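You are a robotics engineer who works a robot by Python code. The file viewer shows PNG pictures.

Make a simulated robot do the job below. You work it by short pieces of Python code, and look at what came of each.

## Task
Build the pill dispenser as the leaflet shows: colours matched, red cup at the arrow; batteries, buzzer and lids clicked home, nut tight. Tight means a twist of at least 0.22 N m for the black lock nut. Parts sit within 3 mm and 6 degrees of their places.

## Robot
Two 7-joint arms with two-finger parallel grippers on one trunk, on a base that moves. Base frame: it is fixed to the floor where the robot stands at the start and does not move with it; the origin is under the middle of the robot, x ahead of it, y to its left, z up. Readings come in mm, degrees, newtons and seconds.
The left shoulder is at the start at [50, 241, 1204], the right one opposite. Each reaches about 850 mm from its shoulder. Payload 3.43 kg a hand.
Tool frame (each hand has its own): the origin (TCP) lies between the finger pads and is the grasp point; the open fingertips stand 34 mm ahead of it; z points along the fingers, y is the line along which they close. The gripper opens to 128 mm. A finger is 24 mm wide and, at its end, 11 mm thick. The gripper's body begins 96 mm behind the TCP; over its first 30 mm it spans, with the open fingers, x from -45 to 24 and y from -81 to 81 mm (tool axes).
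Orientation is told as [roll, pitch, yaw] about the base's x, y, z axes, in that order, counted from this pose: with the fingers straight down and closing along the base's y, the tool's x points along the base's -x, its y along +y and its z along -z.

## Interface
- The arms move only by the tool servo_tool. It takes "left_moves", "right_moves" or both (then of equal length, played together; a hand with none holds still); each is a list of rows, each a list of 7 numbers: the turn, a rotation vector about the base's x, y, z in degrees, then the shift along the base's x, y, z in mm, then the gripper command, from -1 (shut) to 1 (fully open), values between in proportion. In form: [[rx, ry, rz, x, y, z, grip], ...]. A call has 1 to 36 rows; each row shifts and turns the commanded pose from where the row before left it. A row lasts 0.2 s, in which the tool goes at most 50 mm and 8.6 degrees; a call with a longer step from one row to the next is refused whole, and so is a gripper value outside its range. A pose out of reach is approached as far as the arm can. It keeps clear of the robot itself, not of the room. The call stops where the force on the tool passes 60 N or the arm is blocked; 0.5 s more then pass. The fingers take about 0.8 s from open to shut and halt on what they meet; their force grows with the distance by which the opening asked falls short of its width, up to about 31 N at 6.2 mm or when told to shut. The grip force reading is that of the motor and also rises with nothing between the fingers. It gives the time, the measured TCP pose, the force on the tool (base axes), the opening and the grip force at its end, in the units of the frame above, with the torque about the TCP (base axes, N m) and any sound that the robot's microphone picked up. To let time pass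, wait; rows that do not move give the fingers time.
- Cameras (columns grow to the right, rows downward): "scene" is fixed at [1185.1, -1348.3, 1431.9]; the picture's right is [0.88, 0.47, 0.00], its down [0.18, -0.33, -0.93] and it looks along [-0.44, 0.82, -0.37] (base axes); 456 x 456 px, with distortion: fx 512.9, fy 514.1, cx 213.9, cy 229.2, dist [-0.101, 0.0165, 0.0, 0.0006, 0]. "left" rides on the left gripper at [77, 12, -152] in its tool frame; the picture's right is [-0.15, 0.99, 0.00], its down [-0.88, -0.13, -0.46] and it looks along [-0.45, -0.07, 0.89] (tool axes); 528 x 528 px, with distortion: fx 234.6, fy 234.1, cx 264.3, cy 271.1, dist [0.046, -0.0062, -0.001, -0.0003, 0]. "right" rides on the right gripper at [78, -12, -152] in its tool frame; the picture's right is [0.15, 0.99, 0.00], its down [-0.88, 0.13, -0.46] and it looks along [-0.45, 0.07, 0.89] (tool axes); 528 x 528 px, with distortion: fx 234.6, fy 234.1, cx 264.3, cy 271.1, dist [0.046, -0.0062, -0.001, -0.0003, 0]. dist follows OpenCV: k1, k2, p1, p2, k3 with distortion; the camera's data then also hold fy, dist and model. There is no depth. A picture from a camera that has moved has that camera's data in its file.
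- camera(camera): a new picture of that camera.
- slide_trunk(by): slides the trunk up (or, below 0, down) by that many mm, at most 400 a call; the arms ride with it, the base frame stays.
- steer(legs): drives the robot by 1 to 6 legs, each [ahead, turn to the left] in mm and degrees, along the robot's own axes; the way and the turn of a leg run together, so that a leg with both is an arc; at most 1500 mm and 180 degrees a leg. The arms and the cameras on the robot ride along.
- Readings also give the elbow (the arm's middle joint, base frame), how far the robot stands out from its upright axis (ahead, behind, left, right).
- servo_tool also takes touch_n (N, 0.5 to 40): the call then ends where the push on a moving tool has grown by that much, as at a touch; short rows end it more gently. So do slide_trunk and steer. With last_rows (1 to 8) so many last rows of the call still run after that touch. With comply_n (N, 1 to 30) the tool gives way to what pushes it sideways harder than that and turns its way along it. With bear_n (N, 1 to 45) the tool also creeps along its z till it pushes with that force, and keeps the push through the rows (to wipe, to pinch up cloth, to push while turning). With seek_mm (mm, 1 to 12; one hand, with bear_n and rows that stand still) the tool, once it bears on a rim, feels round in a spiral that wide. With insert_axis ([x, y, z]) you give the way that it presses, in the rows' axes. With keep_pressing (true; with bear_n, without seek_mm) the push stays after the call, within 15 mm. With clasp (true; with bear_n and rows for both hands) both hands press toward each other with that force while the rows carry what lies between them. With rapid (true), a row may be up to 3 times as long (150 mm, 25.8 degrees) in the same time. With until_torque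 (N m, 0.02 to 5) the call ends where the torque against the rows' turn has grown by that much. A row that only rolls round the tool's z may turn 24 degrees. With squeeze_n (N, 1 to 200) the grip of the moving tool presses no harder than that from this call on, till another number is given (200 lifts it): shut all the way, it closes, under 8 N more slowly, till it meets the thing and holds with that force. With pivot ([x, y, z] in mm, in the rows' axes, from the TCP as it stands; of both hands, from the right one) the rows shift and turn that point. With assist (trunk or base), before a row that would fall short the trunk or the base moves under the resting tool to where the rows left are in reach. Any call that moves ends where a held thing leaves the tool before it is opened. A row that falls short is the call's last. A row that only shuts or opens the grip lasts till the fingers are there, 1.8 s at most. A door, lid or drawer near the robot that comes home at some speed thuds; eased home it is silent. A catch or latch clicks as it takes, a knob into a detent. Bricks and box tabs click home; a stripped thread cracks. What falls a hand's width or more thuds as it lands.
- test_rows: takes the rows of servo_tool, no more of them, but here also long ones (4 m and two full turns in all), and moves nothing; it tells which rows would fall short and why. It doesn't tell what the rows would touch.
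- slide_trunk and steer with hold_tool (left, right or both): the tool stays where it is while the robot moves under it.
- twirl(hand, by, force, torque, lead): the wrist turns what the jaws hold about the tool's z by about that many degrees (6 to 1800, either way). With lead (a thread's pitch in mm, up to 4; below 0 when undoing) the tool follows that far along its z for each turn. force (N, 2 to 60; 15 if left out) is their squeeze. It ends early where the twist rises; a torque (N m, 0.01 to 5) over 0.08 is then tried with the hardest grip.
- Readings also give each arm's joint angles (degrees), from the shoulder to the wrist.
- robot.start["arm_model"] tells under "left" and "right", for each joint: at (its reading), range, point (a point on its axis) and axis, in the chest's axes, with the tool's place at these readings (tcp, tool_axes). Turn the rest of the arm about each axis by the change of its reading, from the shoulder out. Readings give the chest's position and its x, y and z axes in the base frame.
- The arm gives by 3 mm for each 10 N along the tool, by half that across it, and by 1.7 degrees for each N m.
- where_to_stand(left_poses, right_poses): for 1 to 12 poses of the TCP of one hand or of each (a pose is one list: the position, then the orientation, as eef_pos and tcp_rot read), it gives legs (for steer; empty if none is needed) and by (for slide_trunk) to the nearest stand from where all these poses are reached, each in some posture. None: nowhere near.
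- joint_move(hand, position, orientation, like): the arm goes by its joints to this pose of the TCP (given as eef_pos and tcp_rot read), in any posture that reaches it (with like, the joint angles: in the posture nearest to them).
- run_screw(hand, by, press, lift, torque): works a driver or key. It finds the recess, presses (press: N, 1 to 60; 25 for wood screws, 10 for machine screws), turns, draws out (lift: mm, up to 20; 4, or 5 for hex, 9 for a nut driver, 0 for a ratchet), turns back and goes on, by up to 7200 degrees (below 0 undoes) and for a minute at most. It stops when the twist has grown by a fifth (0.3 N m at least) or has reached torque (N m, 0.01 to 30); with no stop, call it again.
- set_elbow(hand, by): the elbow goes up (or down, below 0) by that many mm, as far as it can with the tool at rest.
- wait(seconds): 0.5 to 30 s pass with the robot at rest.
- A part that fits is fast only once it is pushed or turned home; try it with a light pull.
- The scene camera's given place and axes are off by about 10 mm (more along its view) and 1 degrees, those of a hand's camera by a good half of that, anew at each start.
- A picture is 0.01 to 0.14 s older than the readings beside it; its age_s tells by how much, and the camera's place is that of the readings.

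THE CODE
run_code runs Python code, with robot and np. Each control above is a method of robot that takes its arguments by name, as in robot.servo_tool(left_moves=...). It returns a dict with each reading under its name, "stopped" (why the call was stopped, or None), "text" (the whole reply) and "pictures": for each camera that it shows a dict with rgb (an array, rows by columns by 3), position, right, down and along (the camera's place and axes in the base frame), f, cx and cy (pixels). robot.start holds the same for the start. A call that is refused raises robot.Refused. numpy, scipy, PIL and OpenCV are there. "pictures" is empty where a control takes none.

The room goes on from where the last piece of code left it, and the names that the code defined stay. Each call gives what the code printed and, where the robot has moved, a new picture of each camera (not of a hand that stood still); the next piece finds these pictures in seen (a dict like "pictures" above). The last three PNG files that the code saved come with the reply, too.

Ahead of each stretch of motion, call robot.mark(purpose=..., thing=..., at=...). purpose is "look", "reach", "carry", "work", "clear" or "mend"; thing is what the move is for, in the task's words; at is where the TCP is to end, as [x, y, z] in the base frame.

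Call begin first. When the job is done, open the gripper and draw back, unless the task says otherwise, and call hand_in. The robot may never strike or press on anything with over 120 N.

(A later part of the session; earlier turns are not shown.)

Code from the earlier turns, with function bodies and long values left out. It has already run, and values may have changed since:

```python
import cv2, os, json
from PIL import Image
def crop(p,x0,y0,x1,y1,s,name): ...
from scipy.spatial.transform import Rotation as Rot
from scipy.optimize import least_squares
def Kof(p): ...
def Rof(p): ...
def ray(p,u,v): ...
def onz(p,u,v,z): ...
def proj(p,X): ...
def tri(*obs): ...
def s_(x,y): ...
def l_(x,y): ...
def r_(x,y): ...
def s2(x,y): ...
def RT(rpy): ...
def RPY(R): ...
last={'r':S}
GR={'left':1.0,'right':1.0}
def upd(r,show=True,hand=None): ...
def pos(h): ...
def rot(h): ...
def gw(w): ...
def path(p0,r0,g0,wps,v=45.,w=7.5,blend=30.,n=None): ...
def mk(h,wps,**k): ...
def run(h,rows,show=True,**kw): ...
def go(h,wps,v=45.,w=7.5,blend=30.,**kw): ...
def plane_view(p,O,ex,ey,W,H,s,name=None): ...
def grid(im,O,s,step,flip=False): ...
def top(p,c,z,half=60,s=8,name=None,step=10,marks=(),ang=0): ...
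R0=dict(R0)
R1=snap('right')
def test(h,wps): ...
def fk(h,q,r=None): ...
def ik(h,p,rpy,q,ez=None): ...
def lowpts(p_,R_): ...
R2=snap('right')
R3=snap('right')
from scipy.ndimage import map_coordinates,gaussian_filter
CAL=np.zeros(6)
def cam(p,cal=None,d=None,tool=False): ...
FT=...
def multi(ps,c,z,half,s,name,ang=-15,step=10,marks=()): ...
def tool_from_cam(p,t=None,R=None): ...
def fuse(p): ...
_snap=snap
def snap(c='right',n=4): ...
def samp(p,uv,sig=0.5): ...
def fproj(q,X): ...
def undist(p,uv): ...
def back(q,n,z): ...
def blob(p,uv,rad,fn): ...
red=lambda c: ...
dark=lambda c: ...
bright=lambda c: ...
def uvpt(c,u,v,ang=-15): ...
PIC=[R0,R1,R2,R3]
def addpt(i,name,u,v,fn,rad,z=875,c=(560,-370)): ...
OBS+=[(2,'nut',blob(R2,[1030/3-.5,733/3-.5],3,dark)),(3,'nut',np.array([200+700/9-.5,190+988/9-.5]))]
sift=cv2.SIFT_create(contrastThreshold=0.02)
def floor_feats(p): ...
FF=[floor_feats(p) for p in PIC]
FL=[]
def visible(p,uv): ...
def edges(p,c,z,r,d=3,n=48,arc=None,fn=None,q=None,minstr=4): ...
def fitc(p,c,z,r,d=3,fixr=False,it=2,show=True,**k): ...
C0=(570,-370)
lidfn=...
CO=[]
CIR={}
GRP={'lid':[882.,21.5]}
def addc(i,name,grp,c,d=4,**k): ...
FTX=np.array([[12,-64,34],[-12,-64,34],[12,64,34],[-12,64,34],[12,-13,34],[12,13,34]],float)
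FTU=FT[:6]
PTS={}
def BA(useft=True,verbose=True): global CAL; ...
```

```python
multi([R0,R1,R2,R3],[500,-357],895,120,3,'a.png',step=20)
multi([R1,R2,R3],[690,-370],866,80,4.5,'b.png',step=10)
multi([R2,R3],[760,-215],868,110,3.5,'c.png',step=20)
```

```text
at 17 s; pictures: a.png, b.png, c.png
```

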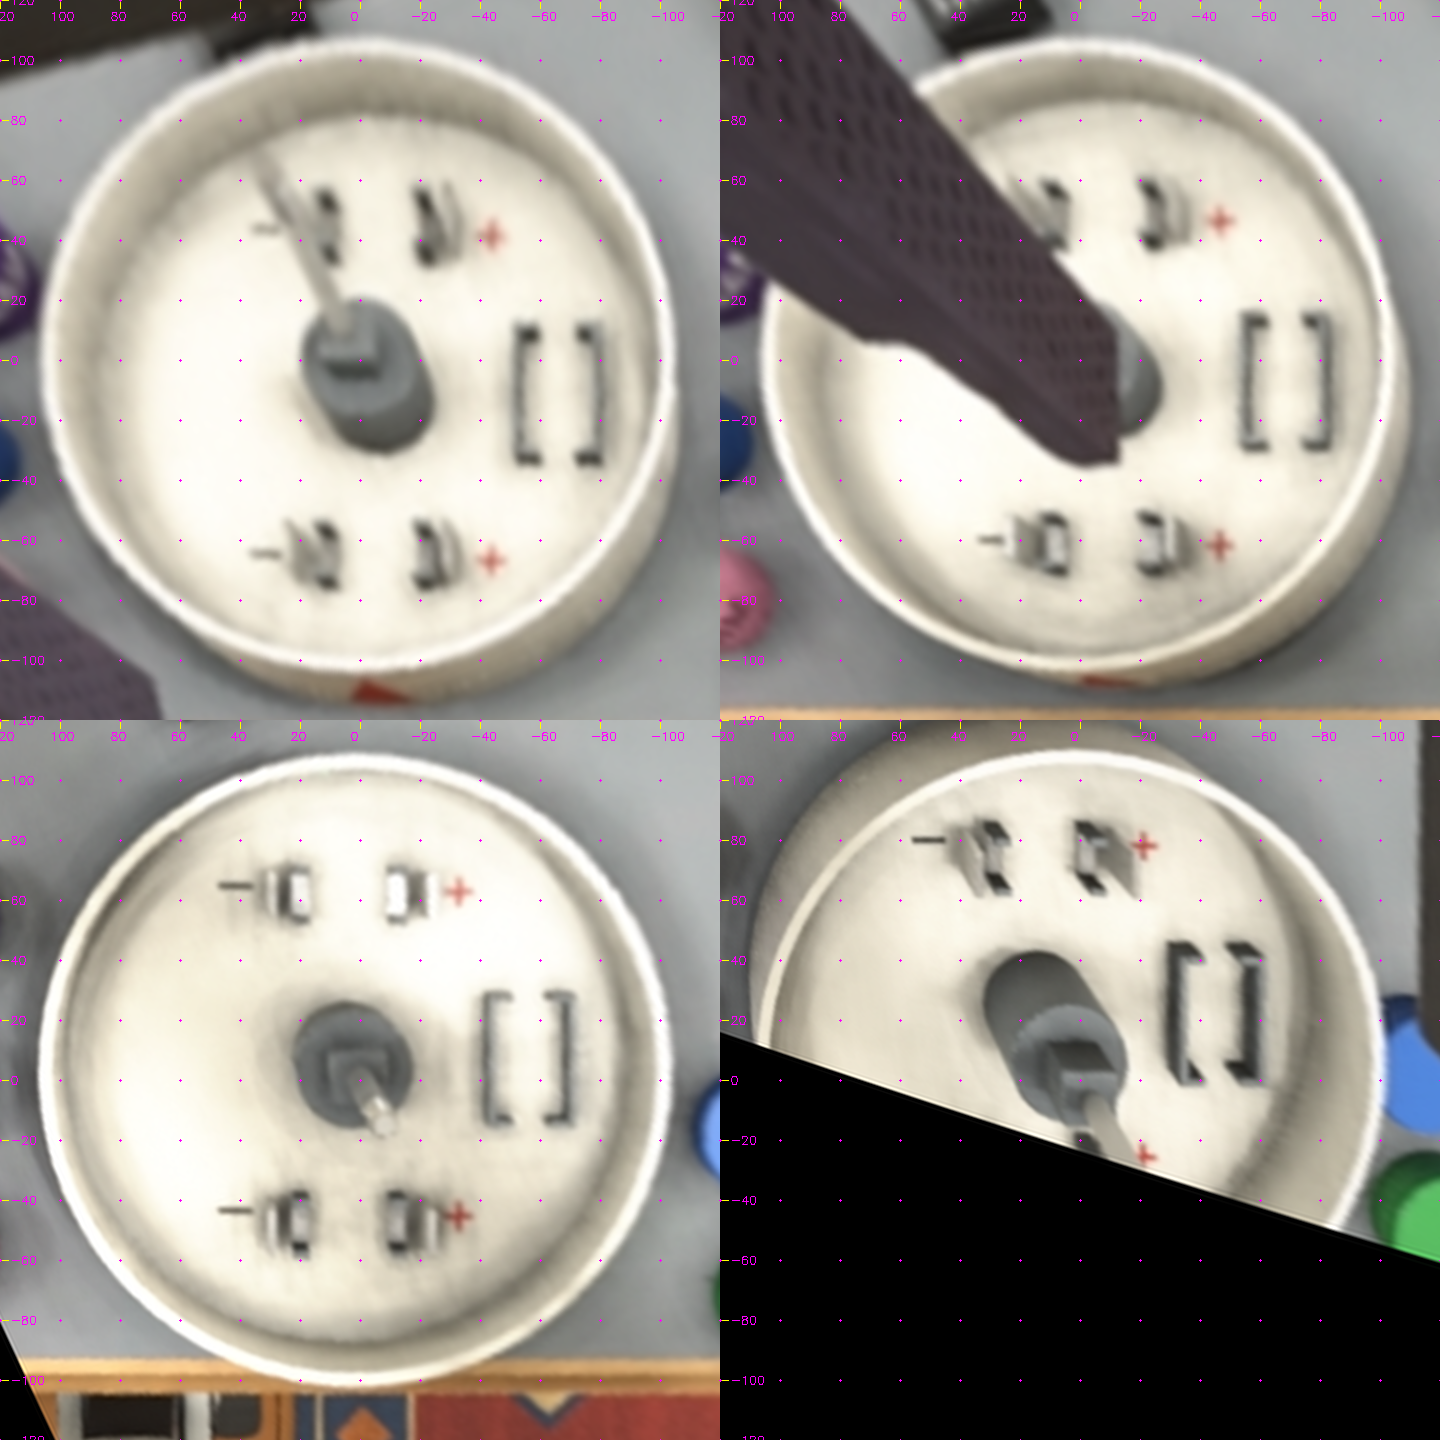

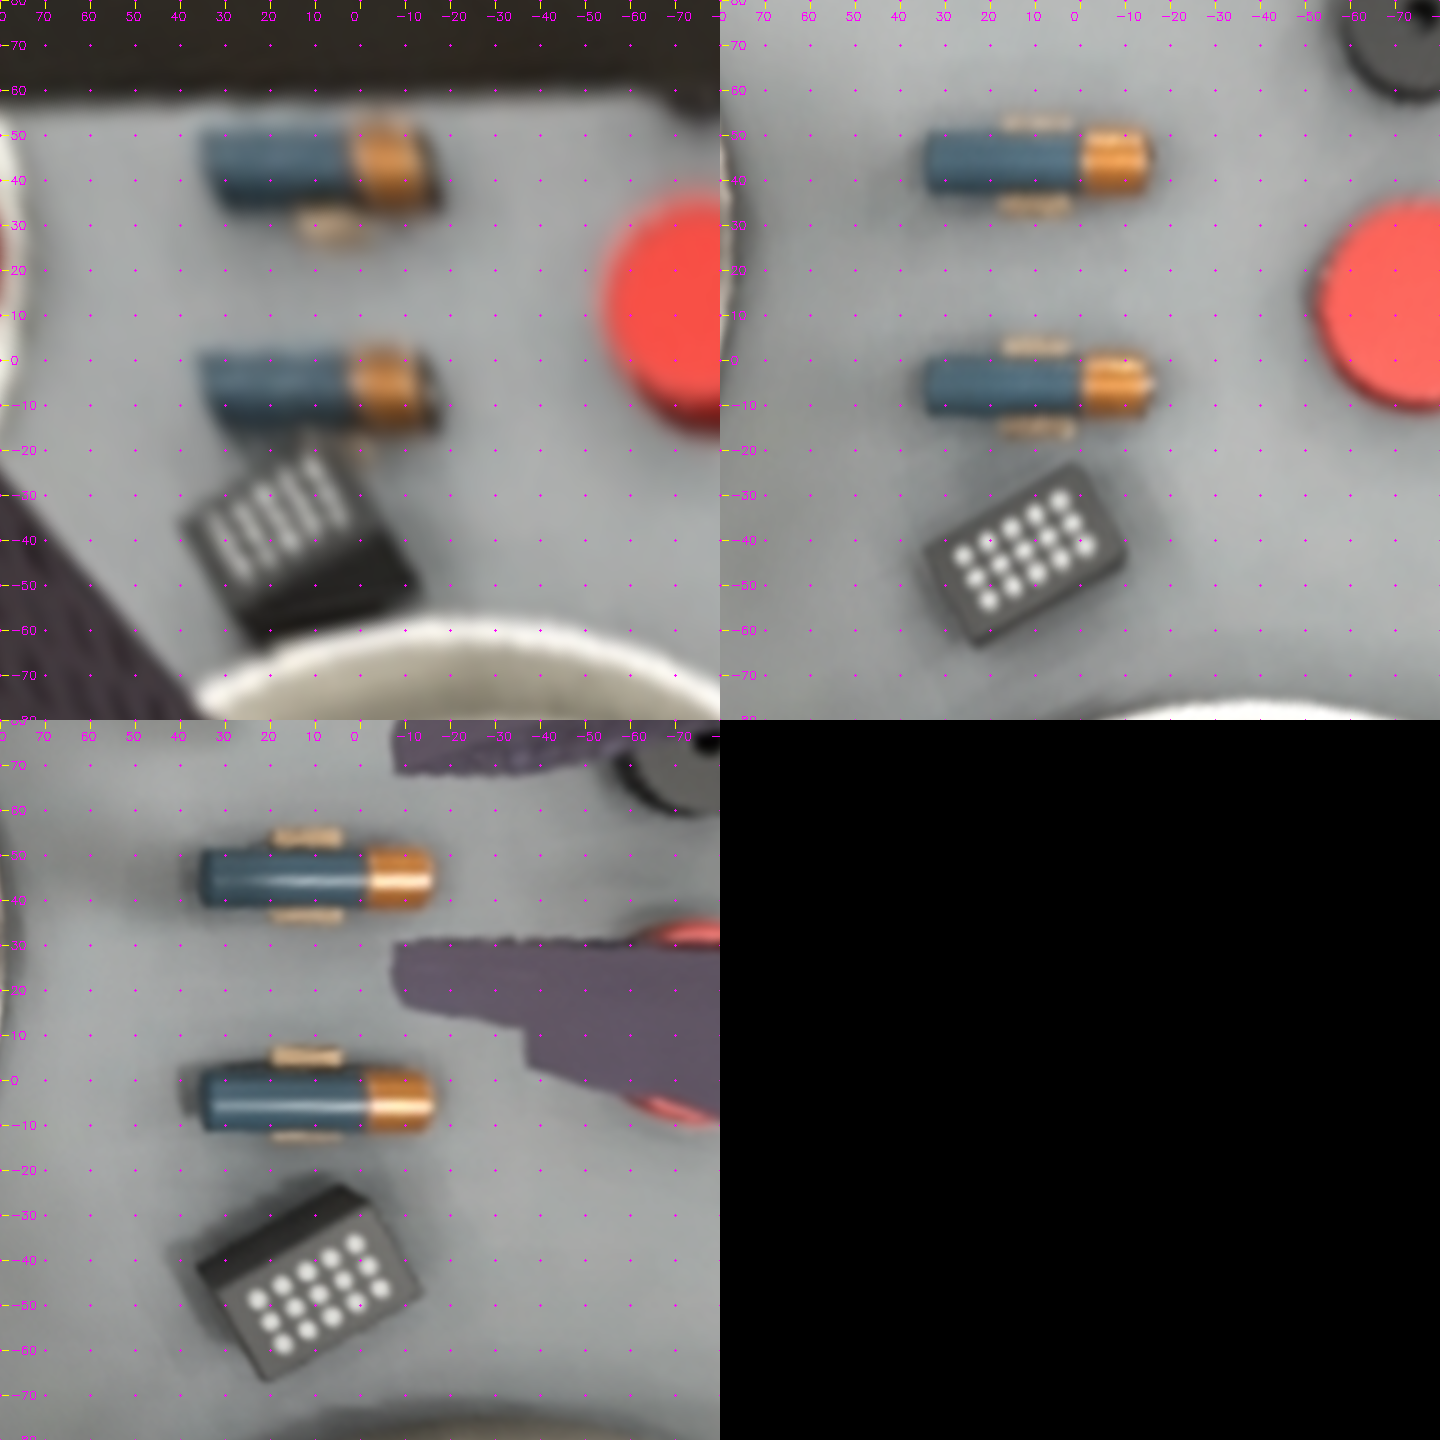

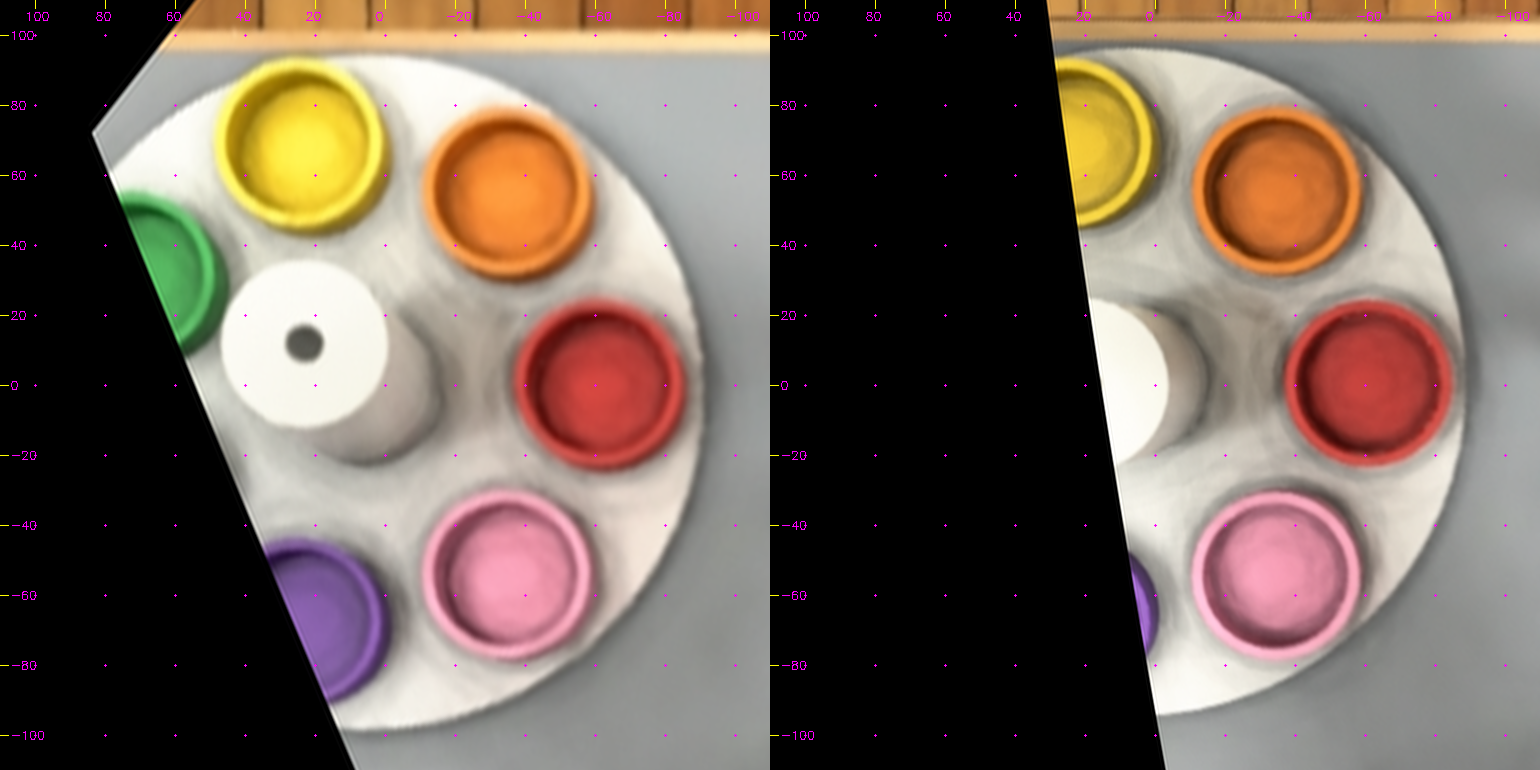

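```python
sat=lambda c:c.max(1)-c.min(1)
GRP.update(rim=[894.,105.],well=[870.,23.5],disc=[861.,96.])
for i in range(4): addc(i,'rim','rim',uvpt([500,-357],3,1.5),d=2.5,fn=bright,n=90)
for i in (2,3):
    for n,(u,v) in dict(red=(0,-61),orange=(54.5,-35),pink=(-54,-35),yellow=(68,23)).items():
        addc(i,n+'_well','well',uvpt([760,-215],u,v),d=2,fn=sat)
    addc(i,'disc','disc',uvpt([760,-215],0,7),d=3,fn=bright,n=90)
BA()
multi([R2,R3],[690,-370],859,60,6,'a.png',step=10)
multi([R0,R1,R2,R3],uvpt([500,-357],60,2),873,50,7,'b.png',step=10)
```

```text
0 rim [ 502.57 -356.49] 106.07 90
1 rim [ 502.59 -356.52] 105.94 73
2 rim [ 503.29 -356.37] 105.82 90
3 rim [ 504.45 -355.66] 105.40 50
2 red_well [ 743.79 -274.57] 24.15 48
2 orange_well [ 803.21 -263.39] 24.13 45
2 pink_well [ 698.02 -235.2 ] 24.25 48
2 yellow_well [ 831.55 -209.81] 24.11 43
2 disc [ 762.4  -206.91] 97.99 57
3 red_well [ 744.67 -274.2 ] 23.69 48
3 orange_well [ 804.13 -263.17] 23.80 48
3 pink_well [ 698.89 -234.79] 24.07 48
3 yellow_well [ 832.64 -209.56] 23.83 23
3 disc [ 762.88 -206.66] 97.95 46
CAL [ 4.75  0.3   0.33  0.57 -0.35 -0.69] sd [0.51 0.32 1.34 0.05 0.06 0.1 ] extra [-0.51  0.5  -0.02  0.04]
[[ 0.13  0.59 -0.49  0.05  0.07  0.04]
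 [-0.23 -0.68  0.1  -0.03 -0.03 -0.03]
 [ 0.05  0.27 -0.17 -0.02 -0.03  0.  ]
 [ 0.05 -0.19  0.55 -0.    0.08  0.  ]]
{'prior': 0.7, 'pts': 0.47, 'cir': 0.23, 'floor': 0.31, 'ft': 0.32} [ 0.04 -0.1  -0.11 -0.15  0.   -0.14 -0.04  0.27  0.28  0.19 -0.2  -0.08]
{'d1': [642.3, -336.6, 876.9], 'd2': [652.8, -333.8, 877.1], 'd3': [648.3, -359.6, 876.7], 'd4': [658.8, -356.9, 876.9], 'nut': [742.4, -461.1, 871.8], 'plusF': [549.5, -410.1, 869.3], 'plusN': [437.7, -380.3, 869.0]}
{'green_lid': [375.6, -485.8], 'blue_lid': [436.8, -493.7], 'orange_lid': [364.5, -577.4], 'purple_lid': [430.9, -563.5], 'pink_lid': [508.5, -556.9], 'red_lid': [682.5, -446.9], 'yellow_lid': [482.7, -129.3], 'rim': [503.0, -356.3], 'red_well': [744.6, -274.1], 'orange_well': [804.6, -262.9], 'pink_well': [698.4, -234.4], 'yellow_well': [833.3, -208.7], 'disc': [762.8, -206.4]}
{'lid': [866.53, 22.26], 'rim': [893.01, 106.17], 'well': [867.67, 24.14], 'disc': [860.19, 98.26]}
at 17 s; pictures: a.png, b.png
```

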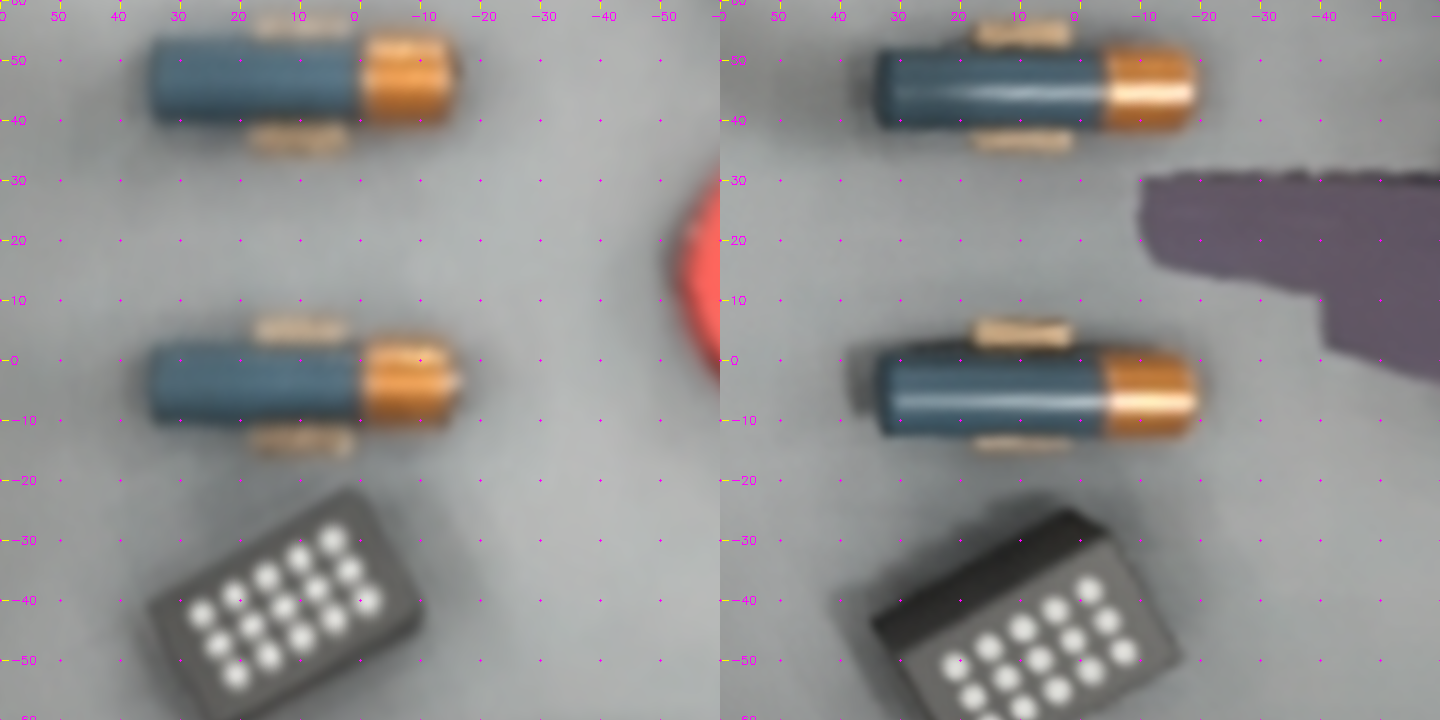

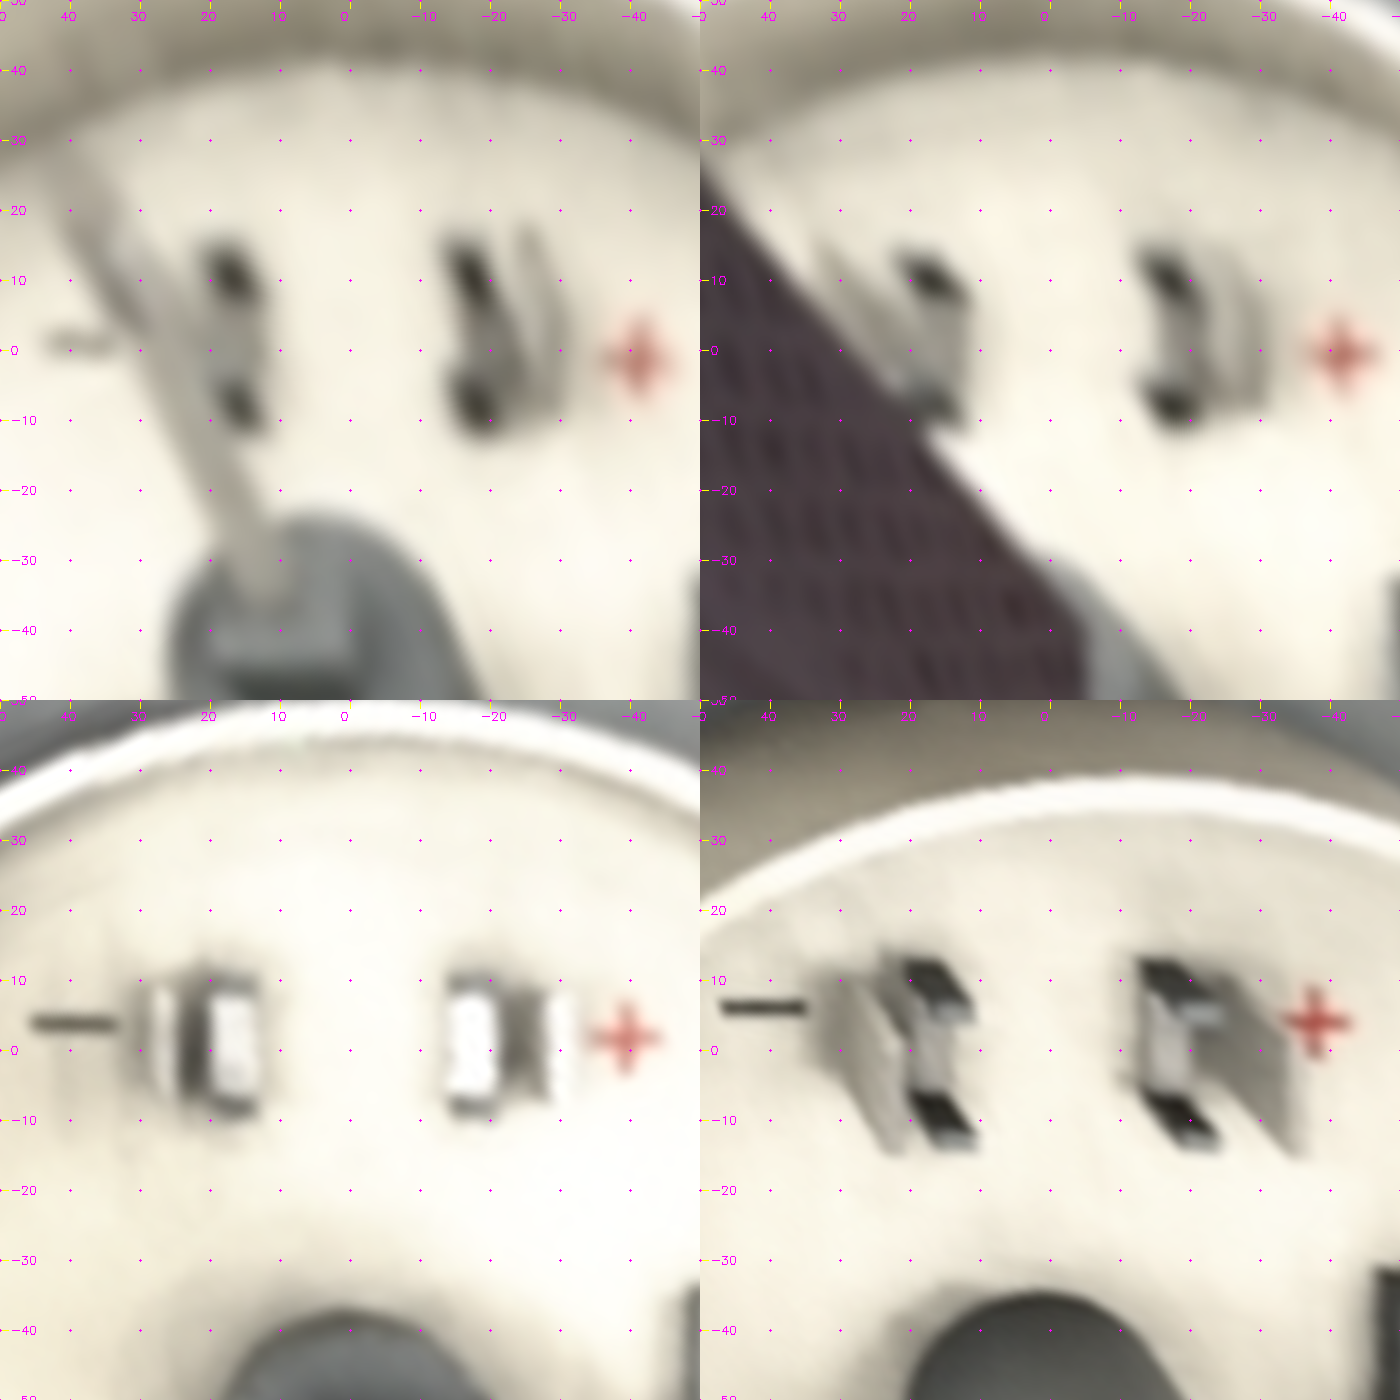

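```python
BC=np.array(CIR['rim'][:2]);BA_=-15.0
def ov(p,lines,c,half,s,name=None,tool=False):
    q=cam(p,tool=tool);m=fproj(q,c)[0];x0,y0=np.round(m-half).astype(int)
    M=np.array([[s,0,-(x0-.5)*s-.5],[0,s,-(y0-.5)*s-.5]],float)
    im=cv2.warpAffine(p['rgb'],M,(2*half*s,2*half*s),flags=cv2.INTER_LANCZOS4)
    for L in lines:
        uv=fproj(q,np.array(L,float))*s+M[:,2]
        cv2.polylines(im,[(uv*16).round().astype(np.int32)],False,(0,255,0),1,cv2.LINE_AA,4)
    if name: Image.fromarray(im).save(name)
    return im
def axes(ang): a=np.radians(ang);return np.array([np.cos(a),np.sin(a),0]),np.array([-np.sin(a),np.cos(a),0]),np.array([0,0,1.])
TH=np.linspace(0,2*np.pi,49)
def ring(c,r,e1=(1,0,0),e2=(0,1,0)): return np.array(c,float)+r*(np.cos(TH)[:,None]*np.array(e1)+np.sin(TH)[:,None]*np.array(e2))
def batt(c,ang,L=49,r=7.1):
    u,v,w=axes(ang);c=np.array(c,float)
    return [ring(c+v*t,r,u,w) for t in(L/2,-L/2)]+[[c+u*k*r+v*L/2,c+u*k*r-v*L/2] for k in(-1,1)]
def box(c,ang,a,b,z0,z1):
    u,v,w=axes(ang);cs=[np.r_[c[:2],0]+u*i*a/2+v*j*b/2 for i,j in((1,1),(1,-1),(-1,-1),(-1,1),(1,1))]
    return [[p+w*z for p in cs] for z in(z0,z1)]+[[p+w*z0,p+w*z1] for p in cs[:4]]
bz=np.mean([PTS['d%d'%i] for i in(1,2,3,4)],0);dv=(PTS['d1']+PTS['d2']-PTS['d3']-PTS['d4']);bza=np.degrees(np.arctan2(dv[1],dv[0]))-90;print(bz,bza)
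B2=np.r_[uvpt([690,-370],45.3,9.7),864.1];B1=np.r_[uvpt([690,-370],-4.7,9.7),864.1];print(B1,B2)
Ls=batt(B1,-15)+batt(B2,-15)+box(bz,bza,24,40,857,876.8)
Image.fromarray(np.vstack([ov(R3,Ls,B1,64,12)[400:1200],ov(R2,Ls,B1,48,16)[350:1150]])).save('a.png')
```

```text
[ 650.53 -346.72  876.89] 14.597374590454763
[ 687.97 -359.41  864.1 ] [ 736.27 -372.36  864.1 ]
at 17 s; pictures: a.png
```

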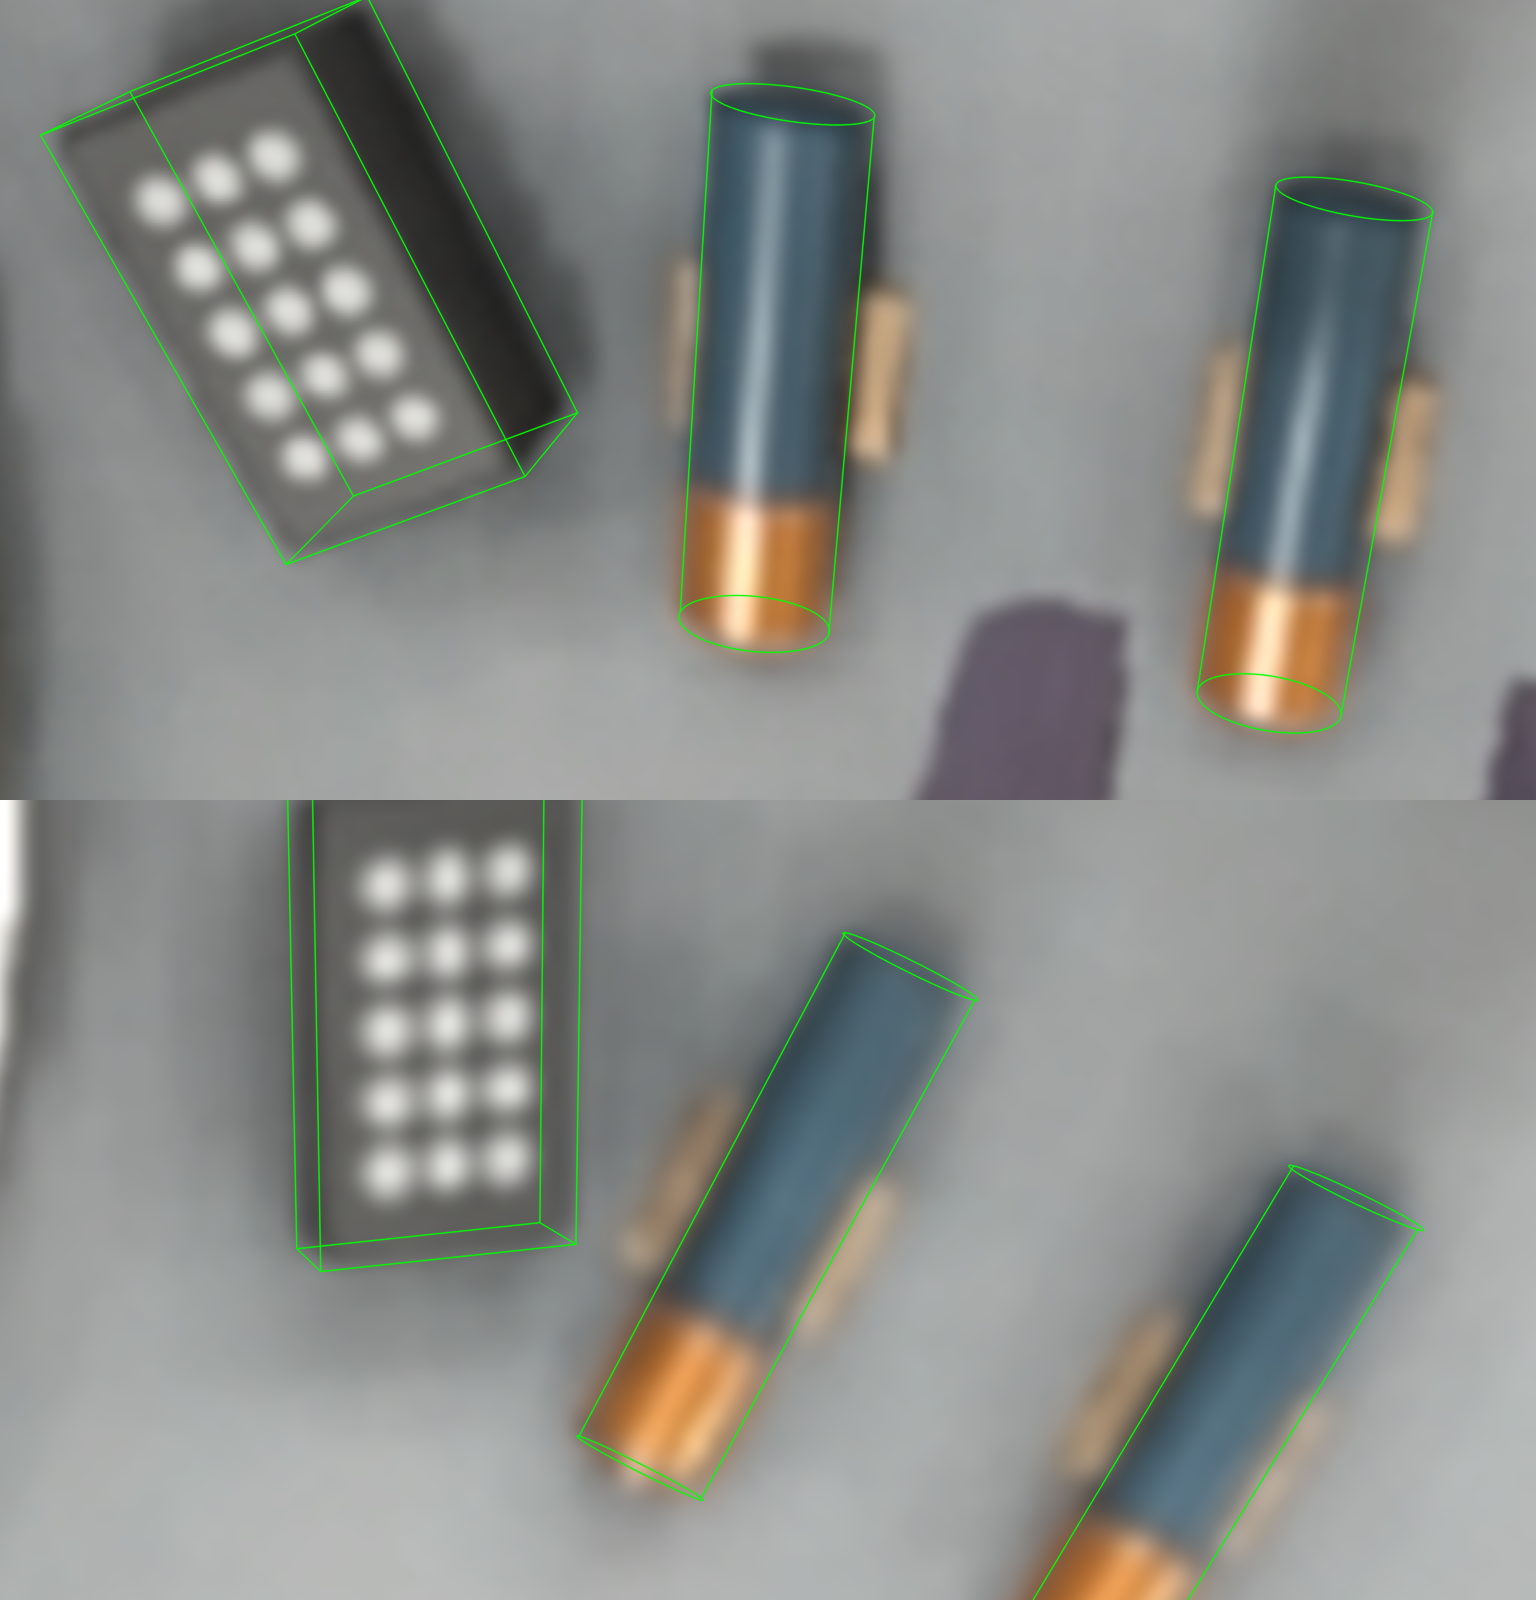

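```python
MAT=857.
EST={'p':R3['tcp']+R3['d'][:3],'r':R3['rpy']+R3['d'][3:]};print(EST)
def mv(wps,v=45.,w=7.5,blend=30.,tail=0,n=None,show=True,**kw):
    rows=path(EST['p'],EST['r'],GR['right'],wps,v=v,w=w,blend=blend,n=n)
    rows+= [[0.]*6+[rows[-1][6]]]*tail
    r=run('right',rows,show=show,**kw)
    rr=[w_[1] for w_ in wps if len(w_)>1 and w_[1] is not None]
    if r['stopped'] is None and not kw.get('bear_n'):
        EST['p']=np.array(wps[-1][0],float)
        if rr: EST['r']=np.array(rr[-1],float)
    else: EST['p']=pos('right');EST['r']=rot('right')
    return r
def look(n=4,wt=1.0):
    p=snap('right',n);r=last['r']
    dr=(p['rpy']-EST['r']+180)%360-180
    print('fused',p['tcp'],p['rpy'],'minus aim',p['tcp']-EST['p'],dr,'| read-cam',2*(p['raw'][0]-p['tcp']))
    return p
def seturn(p):
    d=p.get('d',np.zeros(6));EST['p']=p['tcp']+d[:3];EST['r']=p['rpy']+d[3:]
robot.mark(purpose='reach',thing='battery',at=[736.3,-372.4,895])
mv([([B2[0],B2[1],935],[0,0,-105],gw(25)),([B2[0],B2[1],907],None,None)],v=25,blend=15)
R4=look()
ov(R4,batt(B1,-15)+batt(B2,-15)+box(bz,bza,24,40,857,876.8),B2+[-20,5,0],70,11,'a.png');
```

```text
{'p': array([ 735.13, -376.08,  966.65]), 'r': array([   0.1 ,    0.34, -104.92])}
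right pos [737.9, -372.8, 908.1] rot [0.1, -0.3, -104.9] F [-0.6, 0.5, -0.1] T [0.0, 0.03, -0.01] w 25.9 gf 0.2
t 17.9 stopped: None | right joints allow a turn about the tool's z of: [240.0, -100.0] / stops so far: 1
fused [ 737.16 -372.43  908.09] [   0.08   -0.36 -104.88] minus aim [ 0.89 -0.08  1.09] [ 0.08 -0.36  0.12] | read-cam [ 1.48 -0.74  0.02]
at 18 s; pictures: scene, right, a.png
```

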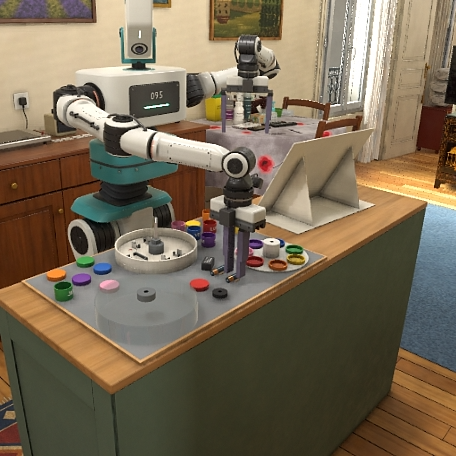

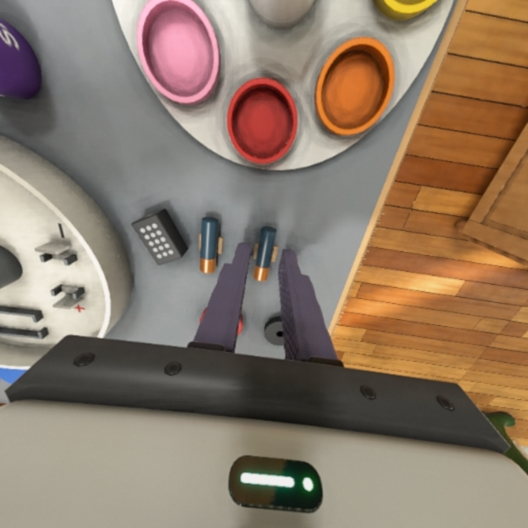

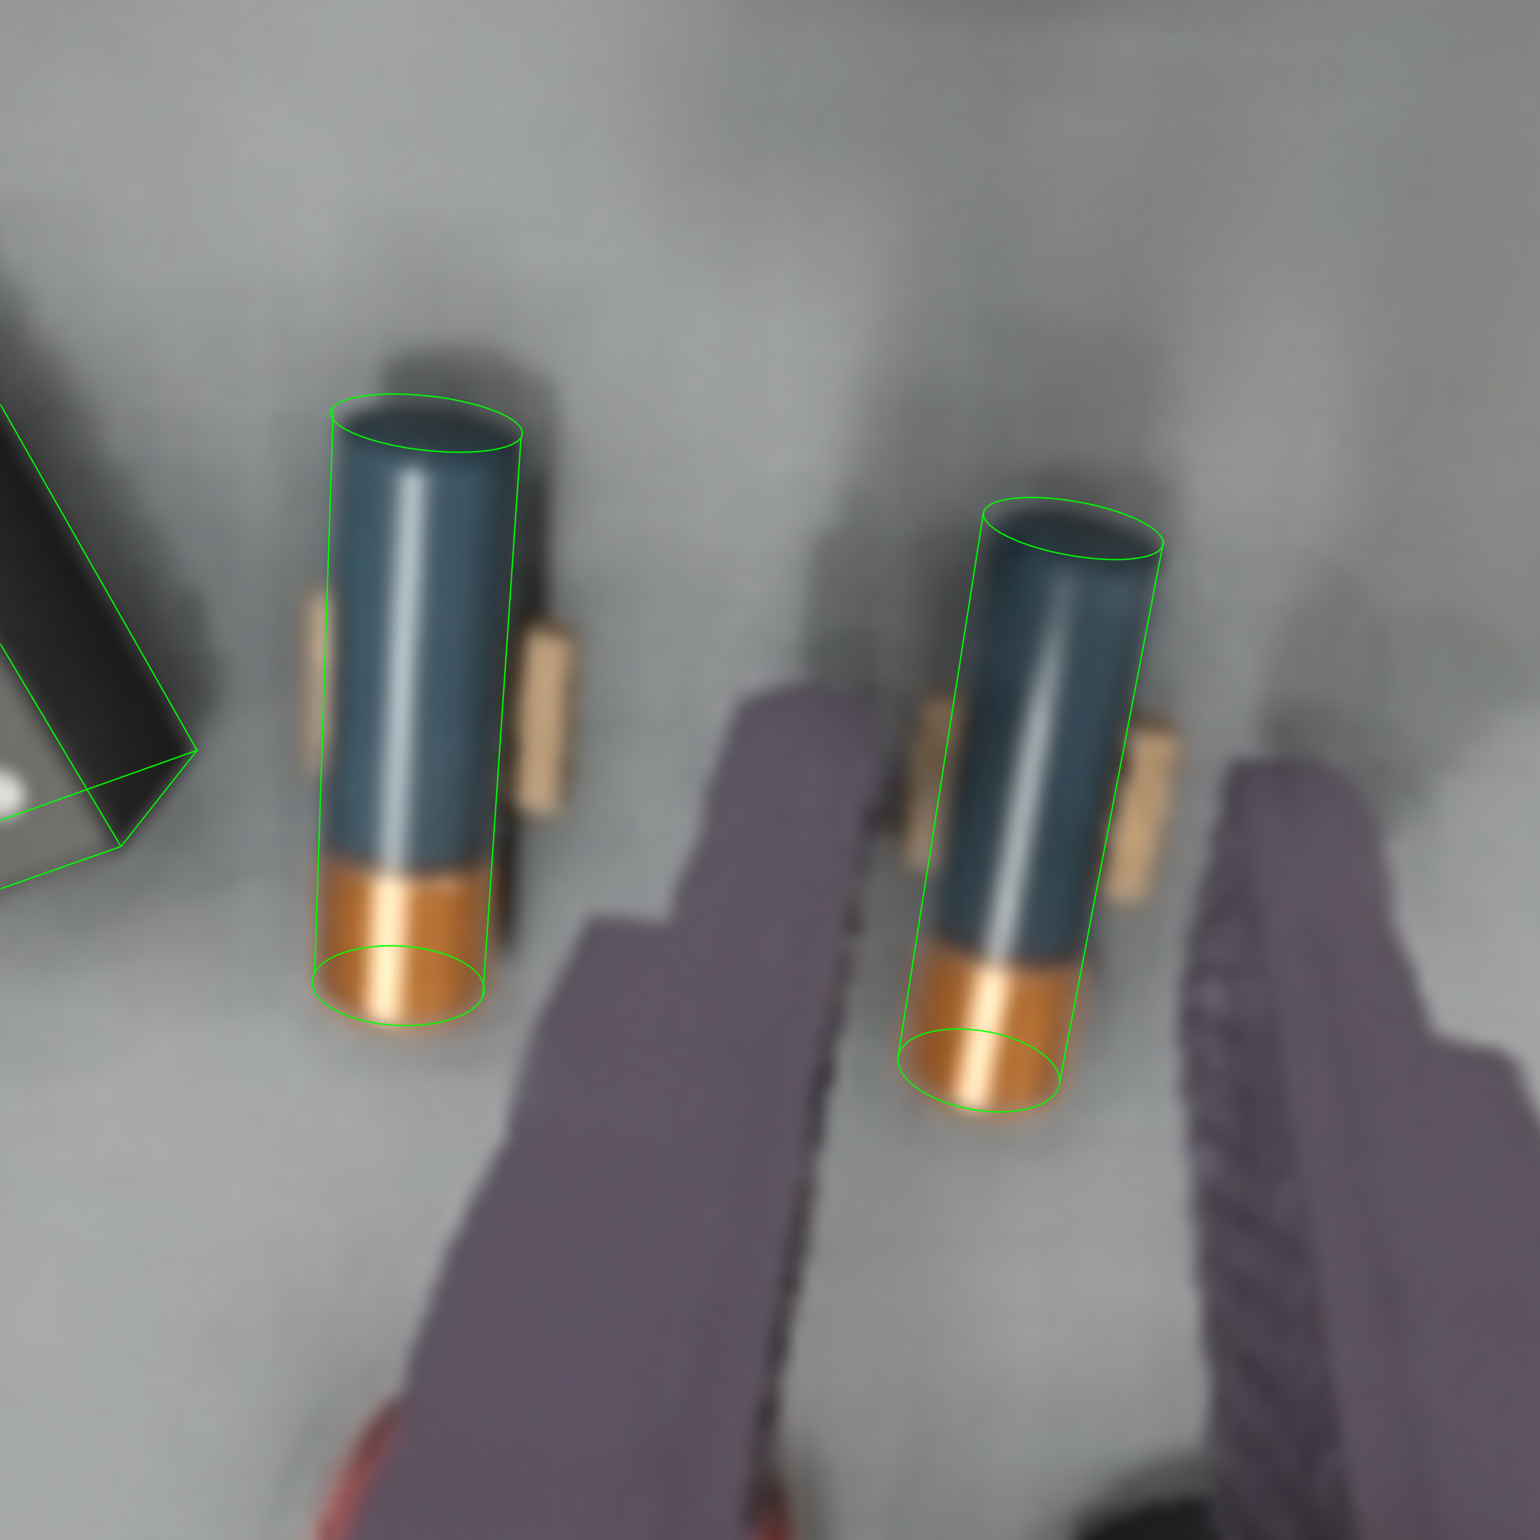

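```python
PFN={'plusF':(red,5.),'plusN':(red,5.),'d1':(bright,2.3),'d2':(bright,2.3),'d3':(bright,2.3),'d4':(bright,2.3)}
CFN={'rim':(bright,90),'disc':(bright,90)}
for n in('red','orange','pink','yellow'): CFN[n+'_well']=(sat,48)
for n in lidfn: CFN[n+'_lid']=(lidfn[n],48)
def feats(p,pts,cirs,d=2.0):
    q=cam(p);o=[];c=[]
    for n in pts:
        uv=fproj(q,PTS[n])
        if visible(p,uv)[0]:
            fn,rad=PFN[n];o.append((n,blob(p,uv[0],rad*235/np.linalg.norm(PTS[n]-q['position']),fn)))
    for n in cirs:
        fn,k=CFN[n];z,r=GRP[CIR[n][2]];uv=edges(p,CIR[n][:2],z,r,d,n=k,fn=fn)
        if len(uv)>=10: c.append((n,undist(p,uv)))
    return o,c
def reg(p,pts=(),cirs=(),add=False,sp=0.5,sr=0.07):
    for it in range(2):
        o,c=feats(p,pts,cirs,2.5 if it==0 else 1.5)
        def f(d,parts=False):
            q=cam(p,None,d);out={'prior':np.r_[d[:3]/sp,d[3:]/sr]}
            for n,uv in o: out[n]=(fproj(q,PTS[n])[0]-uv)/0.3
            for n,nn in c:
                z,r=GRP[CIR[n][2]];Y=back(q,nn,z);e=(np.hypot(*(Y[:,:2]-CIR[n][:2]).T)-r)/(np.linalg.norm(Y-q['position'],axis=1)/235)/0.3
                out[n]=np.sign(e)*np.sqrt(4*np.log1p(e*e/4))*min(1,np.sqrt(8/len(e)))
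            return out if parts else np.concatenate(list(out.values()))
        s=least_squares(f,p.get('d',np.zeros(6)));p['d']=s.x
    print('reg d',s.x,{k:round(float(np.sqrt(np.sum(v**2))),1) for k,v in f(s.x,True).items()})
    if add:
        PIC.append(p);i=len(PIC)-1
        for n,uv in o: OBS.append((i,n,uv))
        for n,nn in c: CO.append((i,n,nn))
    print('true',p['tcp']+p['d'][:3],p['rpy']+p['d'][3:])
def totool(p,X):
    d=p.get('d',np.zeros(6));Rt=Rot.from_rotvec(np.radians(d[3:])).as_matrix()@RT(p['rpy'])
    return (np.array(X)-p['tcp']-d[:3])@Rt
def tobase(p,X):
    d=p.get('d',np.zeros(6));Rt=Rot.from_rotvec(np.radians(d[3:])).as_matrix()@RT(p['rpy'])
    return np.array(X)@Rt.T+p['tcp']+d[:3]
reg(R4,PFN,['rim','disc','red_well','orange_well','pink_well'],add=True)
BA()
print(totool(R4,B2))
ov(R4,batt(B1,-15)+batt(B2,-15)+box(bz,bza,24,40,857,876.8),B2+[-20,5,0],60,12,'a.png');
```

```text
reg d [-0.67  0.6  -0.88 -0.05  0.06 -0.  ] {'prior': 2.7, 'plusF': 1.2, 'd1': 0.1, 'd2': 0.3, 'd3': 0.5, 'd4': 0.2, 'rim': 1.1, 'disc': 1.2, 'red_well': 2.1, 'orange_well': 1.7, 'pink_well': 3.6}
true [ 736.49 -371.83  907.21] [   0.03   -0.3  -104.88]
CAL [ 4.7   0.31  0.61  0.55 -0.37 -0.65] sd [0.5  0.31 1.32 0.05 0.06 0.09] extra [-0.53  0.44 -0.05  0.05]
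[[ 0.21  0.59 -0.47  0.04  0.06  0.04]
 [-0.21 -0.68  0.11 -0.03 -0.03 -0.03]
 [ 0.2   0.2   0.04 -0.   -0.04 -0.01]
 [ 0.25 -0.44  0.85  0.01  0.06  0.01]
 [-0.44  0.32 -0.53 -0.03  0.02  0.  ]]
{'prior': 0.72, 'pts': 0.45, 'cir': 0.24, 'floor': 0.3, 'ft': 0.34} [ 0.   -0.06 -0.13 -0.11  0.06 -0.22  0.04  0.18  0.34  0.2  -0.23 -0.12]
{'d1': [642.6, -336.8, 877.1], 'd2': [653.1, -334.1, 877.2], 'd3': [648.6, -359.9, 877.1], 'd4': [659.1, -357.2, 877.1], 'nut': [742.5, -461.4, 872.0], 'plusF': [549.8, -410.4, 869.1], 'plusN': [438.0, -380.4, 868.9]}
{'green_lid': [375.8, -485.8], 'blue_lid': [437.0, -493.8], 'orange_lid': [364.6, -577.3], 'purple_lid': [431.0, -563.6], 'pink_lid': [508.6, -557.0], 'red_lid': [682.7, -447.2], 'yellow_lid': [483.3, -129.5], 'rim': [503.3, -356.4], 'red_well': [744.9, -274.5], 'orange_well': [804.9, -263.4], 'pink_well': [698.7, -234.8], 'yellow_well': [833.5, -209.3], 'disc': [763.2, -206.9]}
{'lid': [866.48, 22.26], 'rim': [893.05, 106.13], 'well': [868.15, 24.08], 'disc': [860.6, 98.19]}
[-0.06 -0.43 43.46]
at 18 s; pictures: a.png
```

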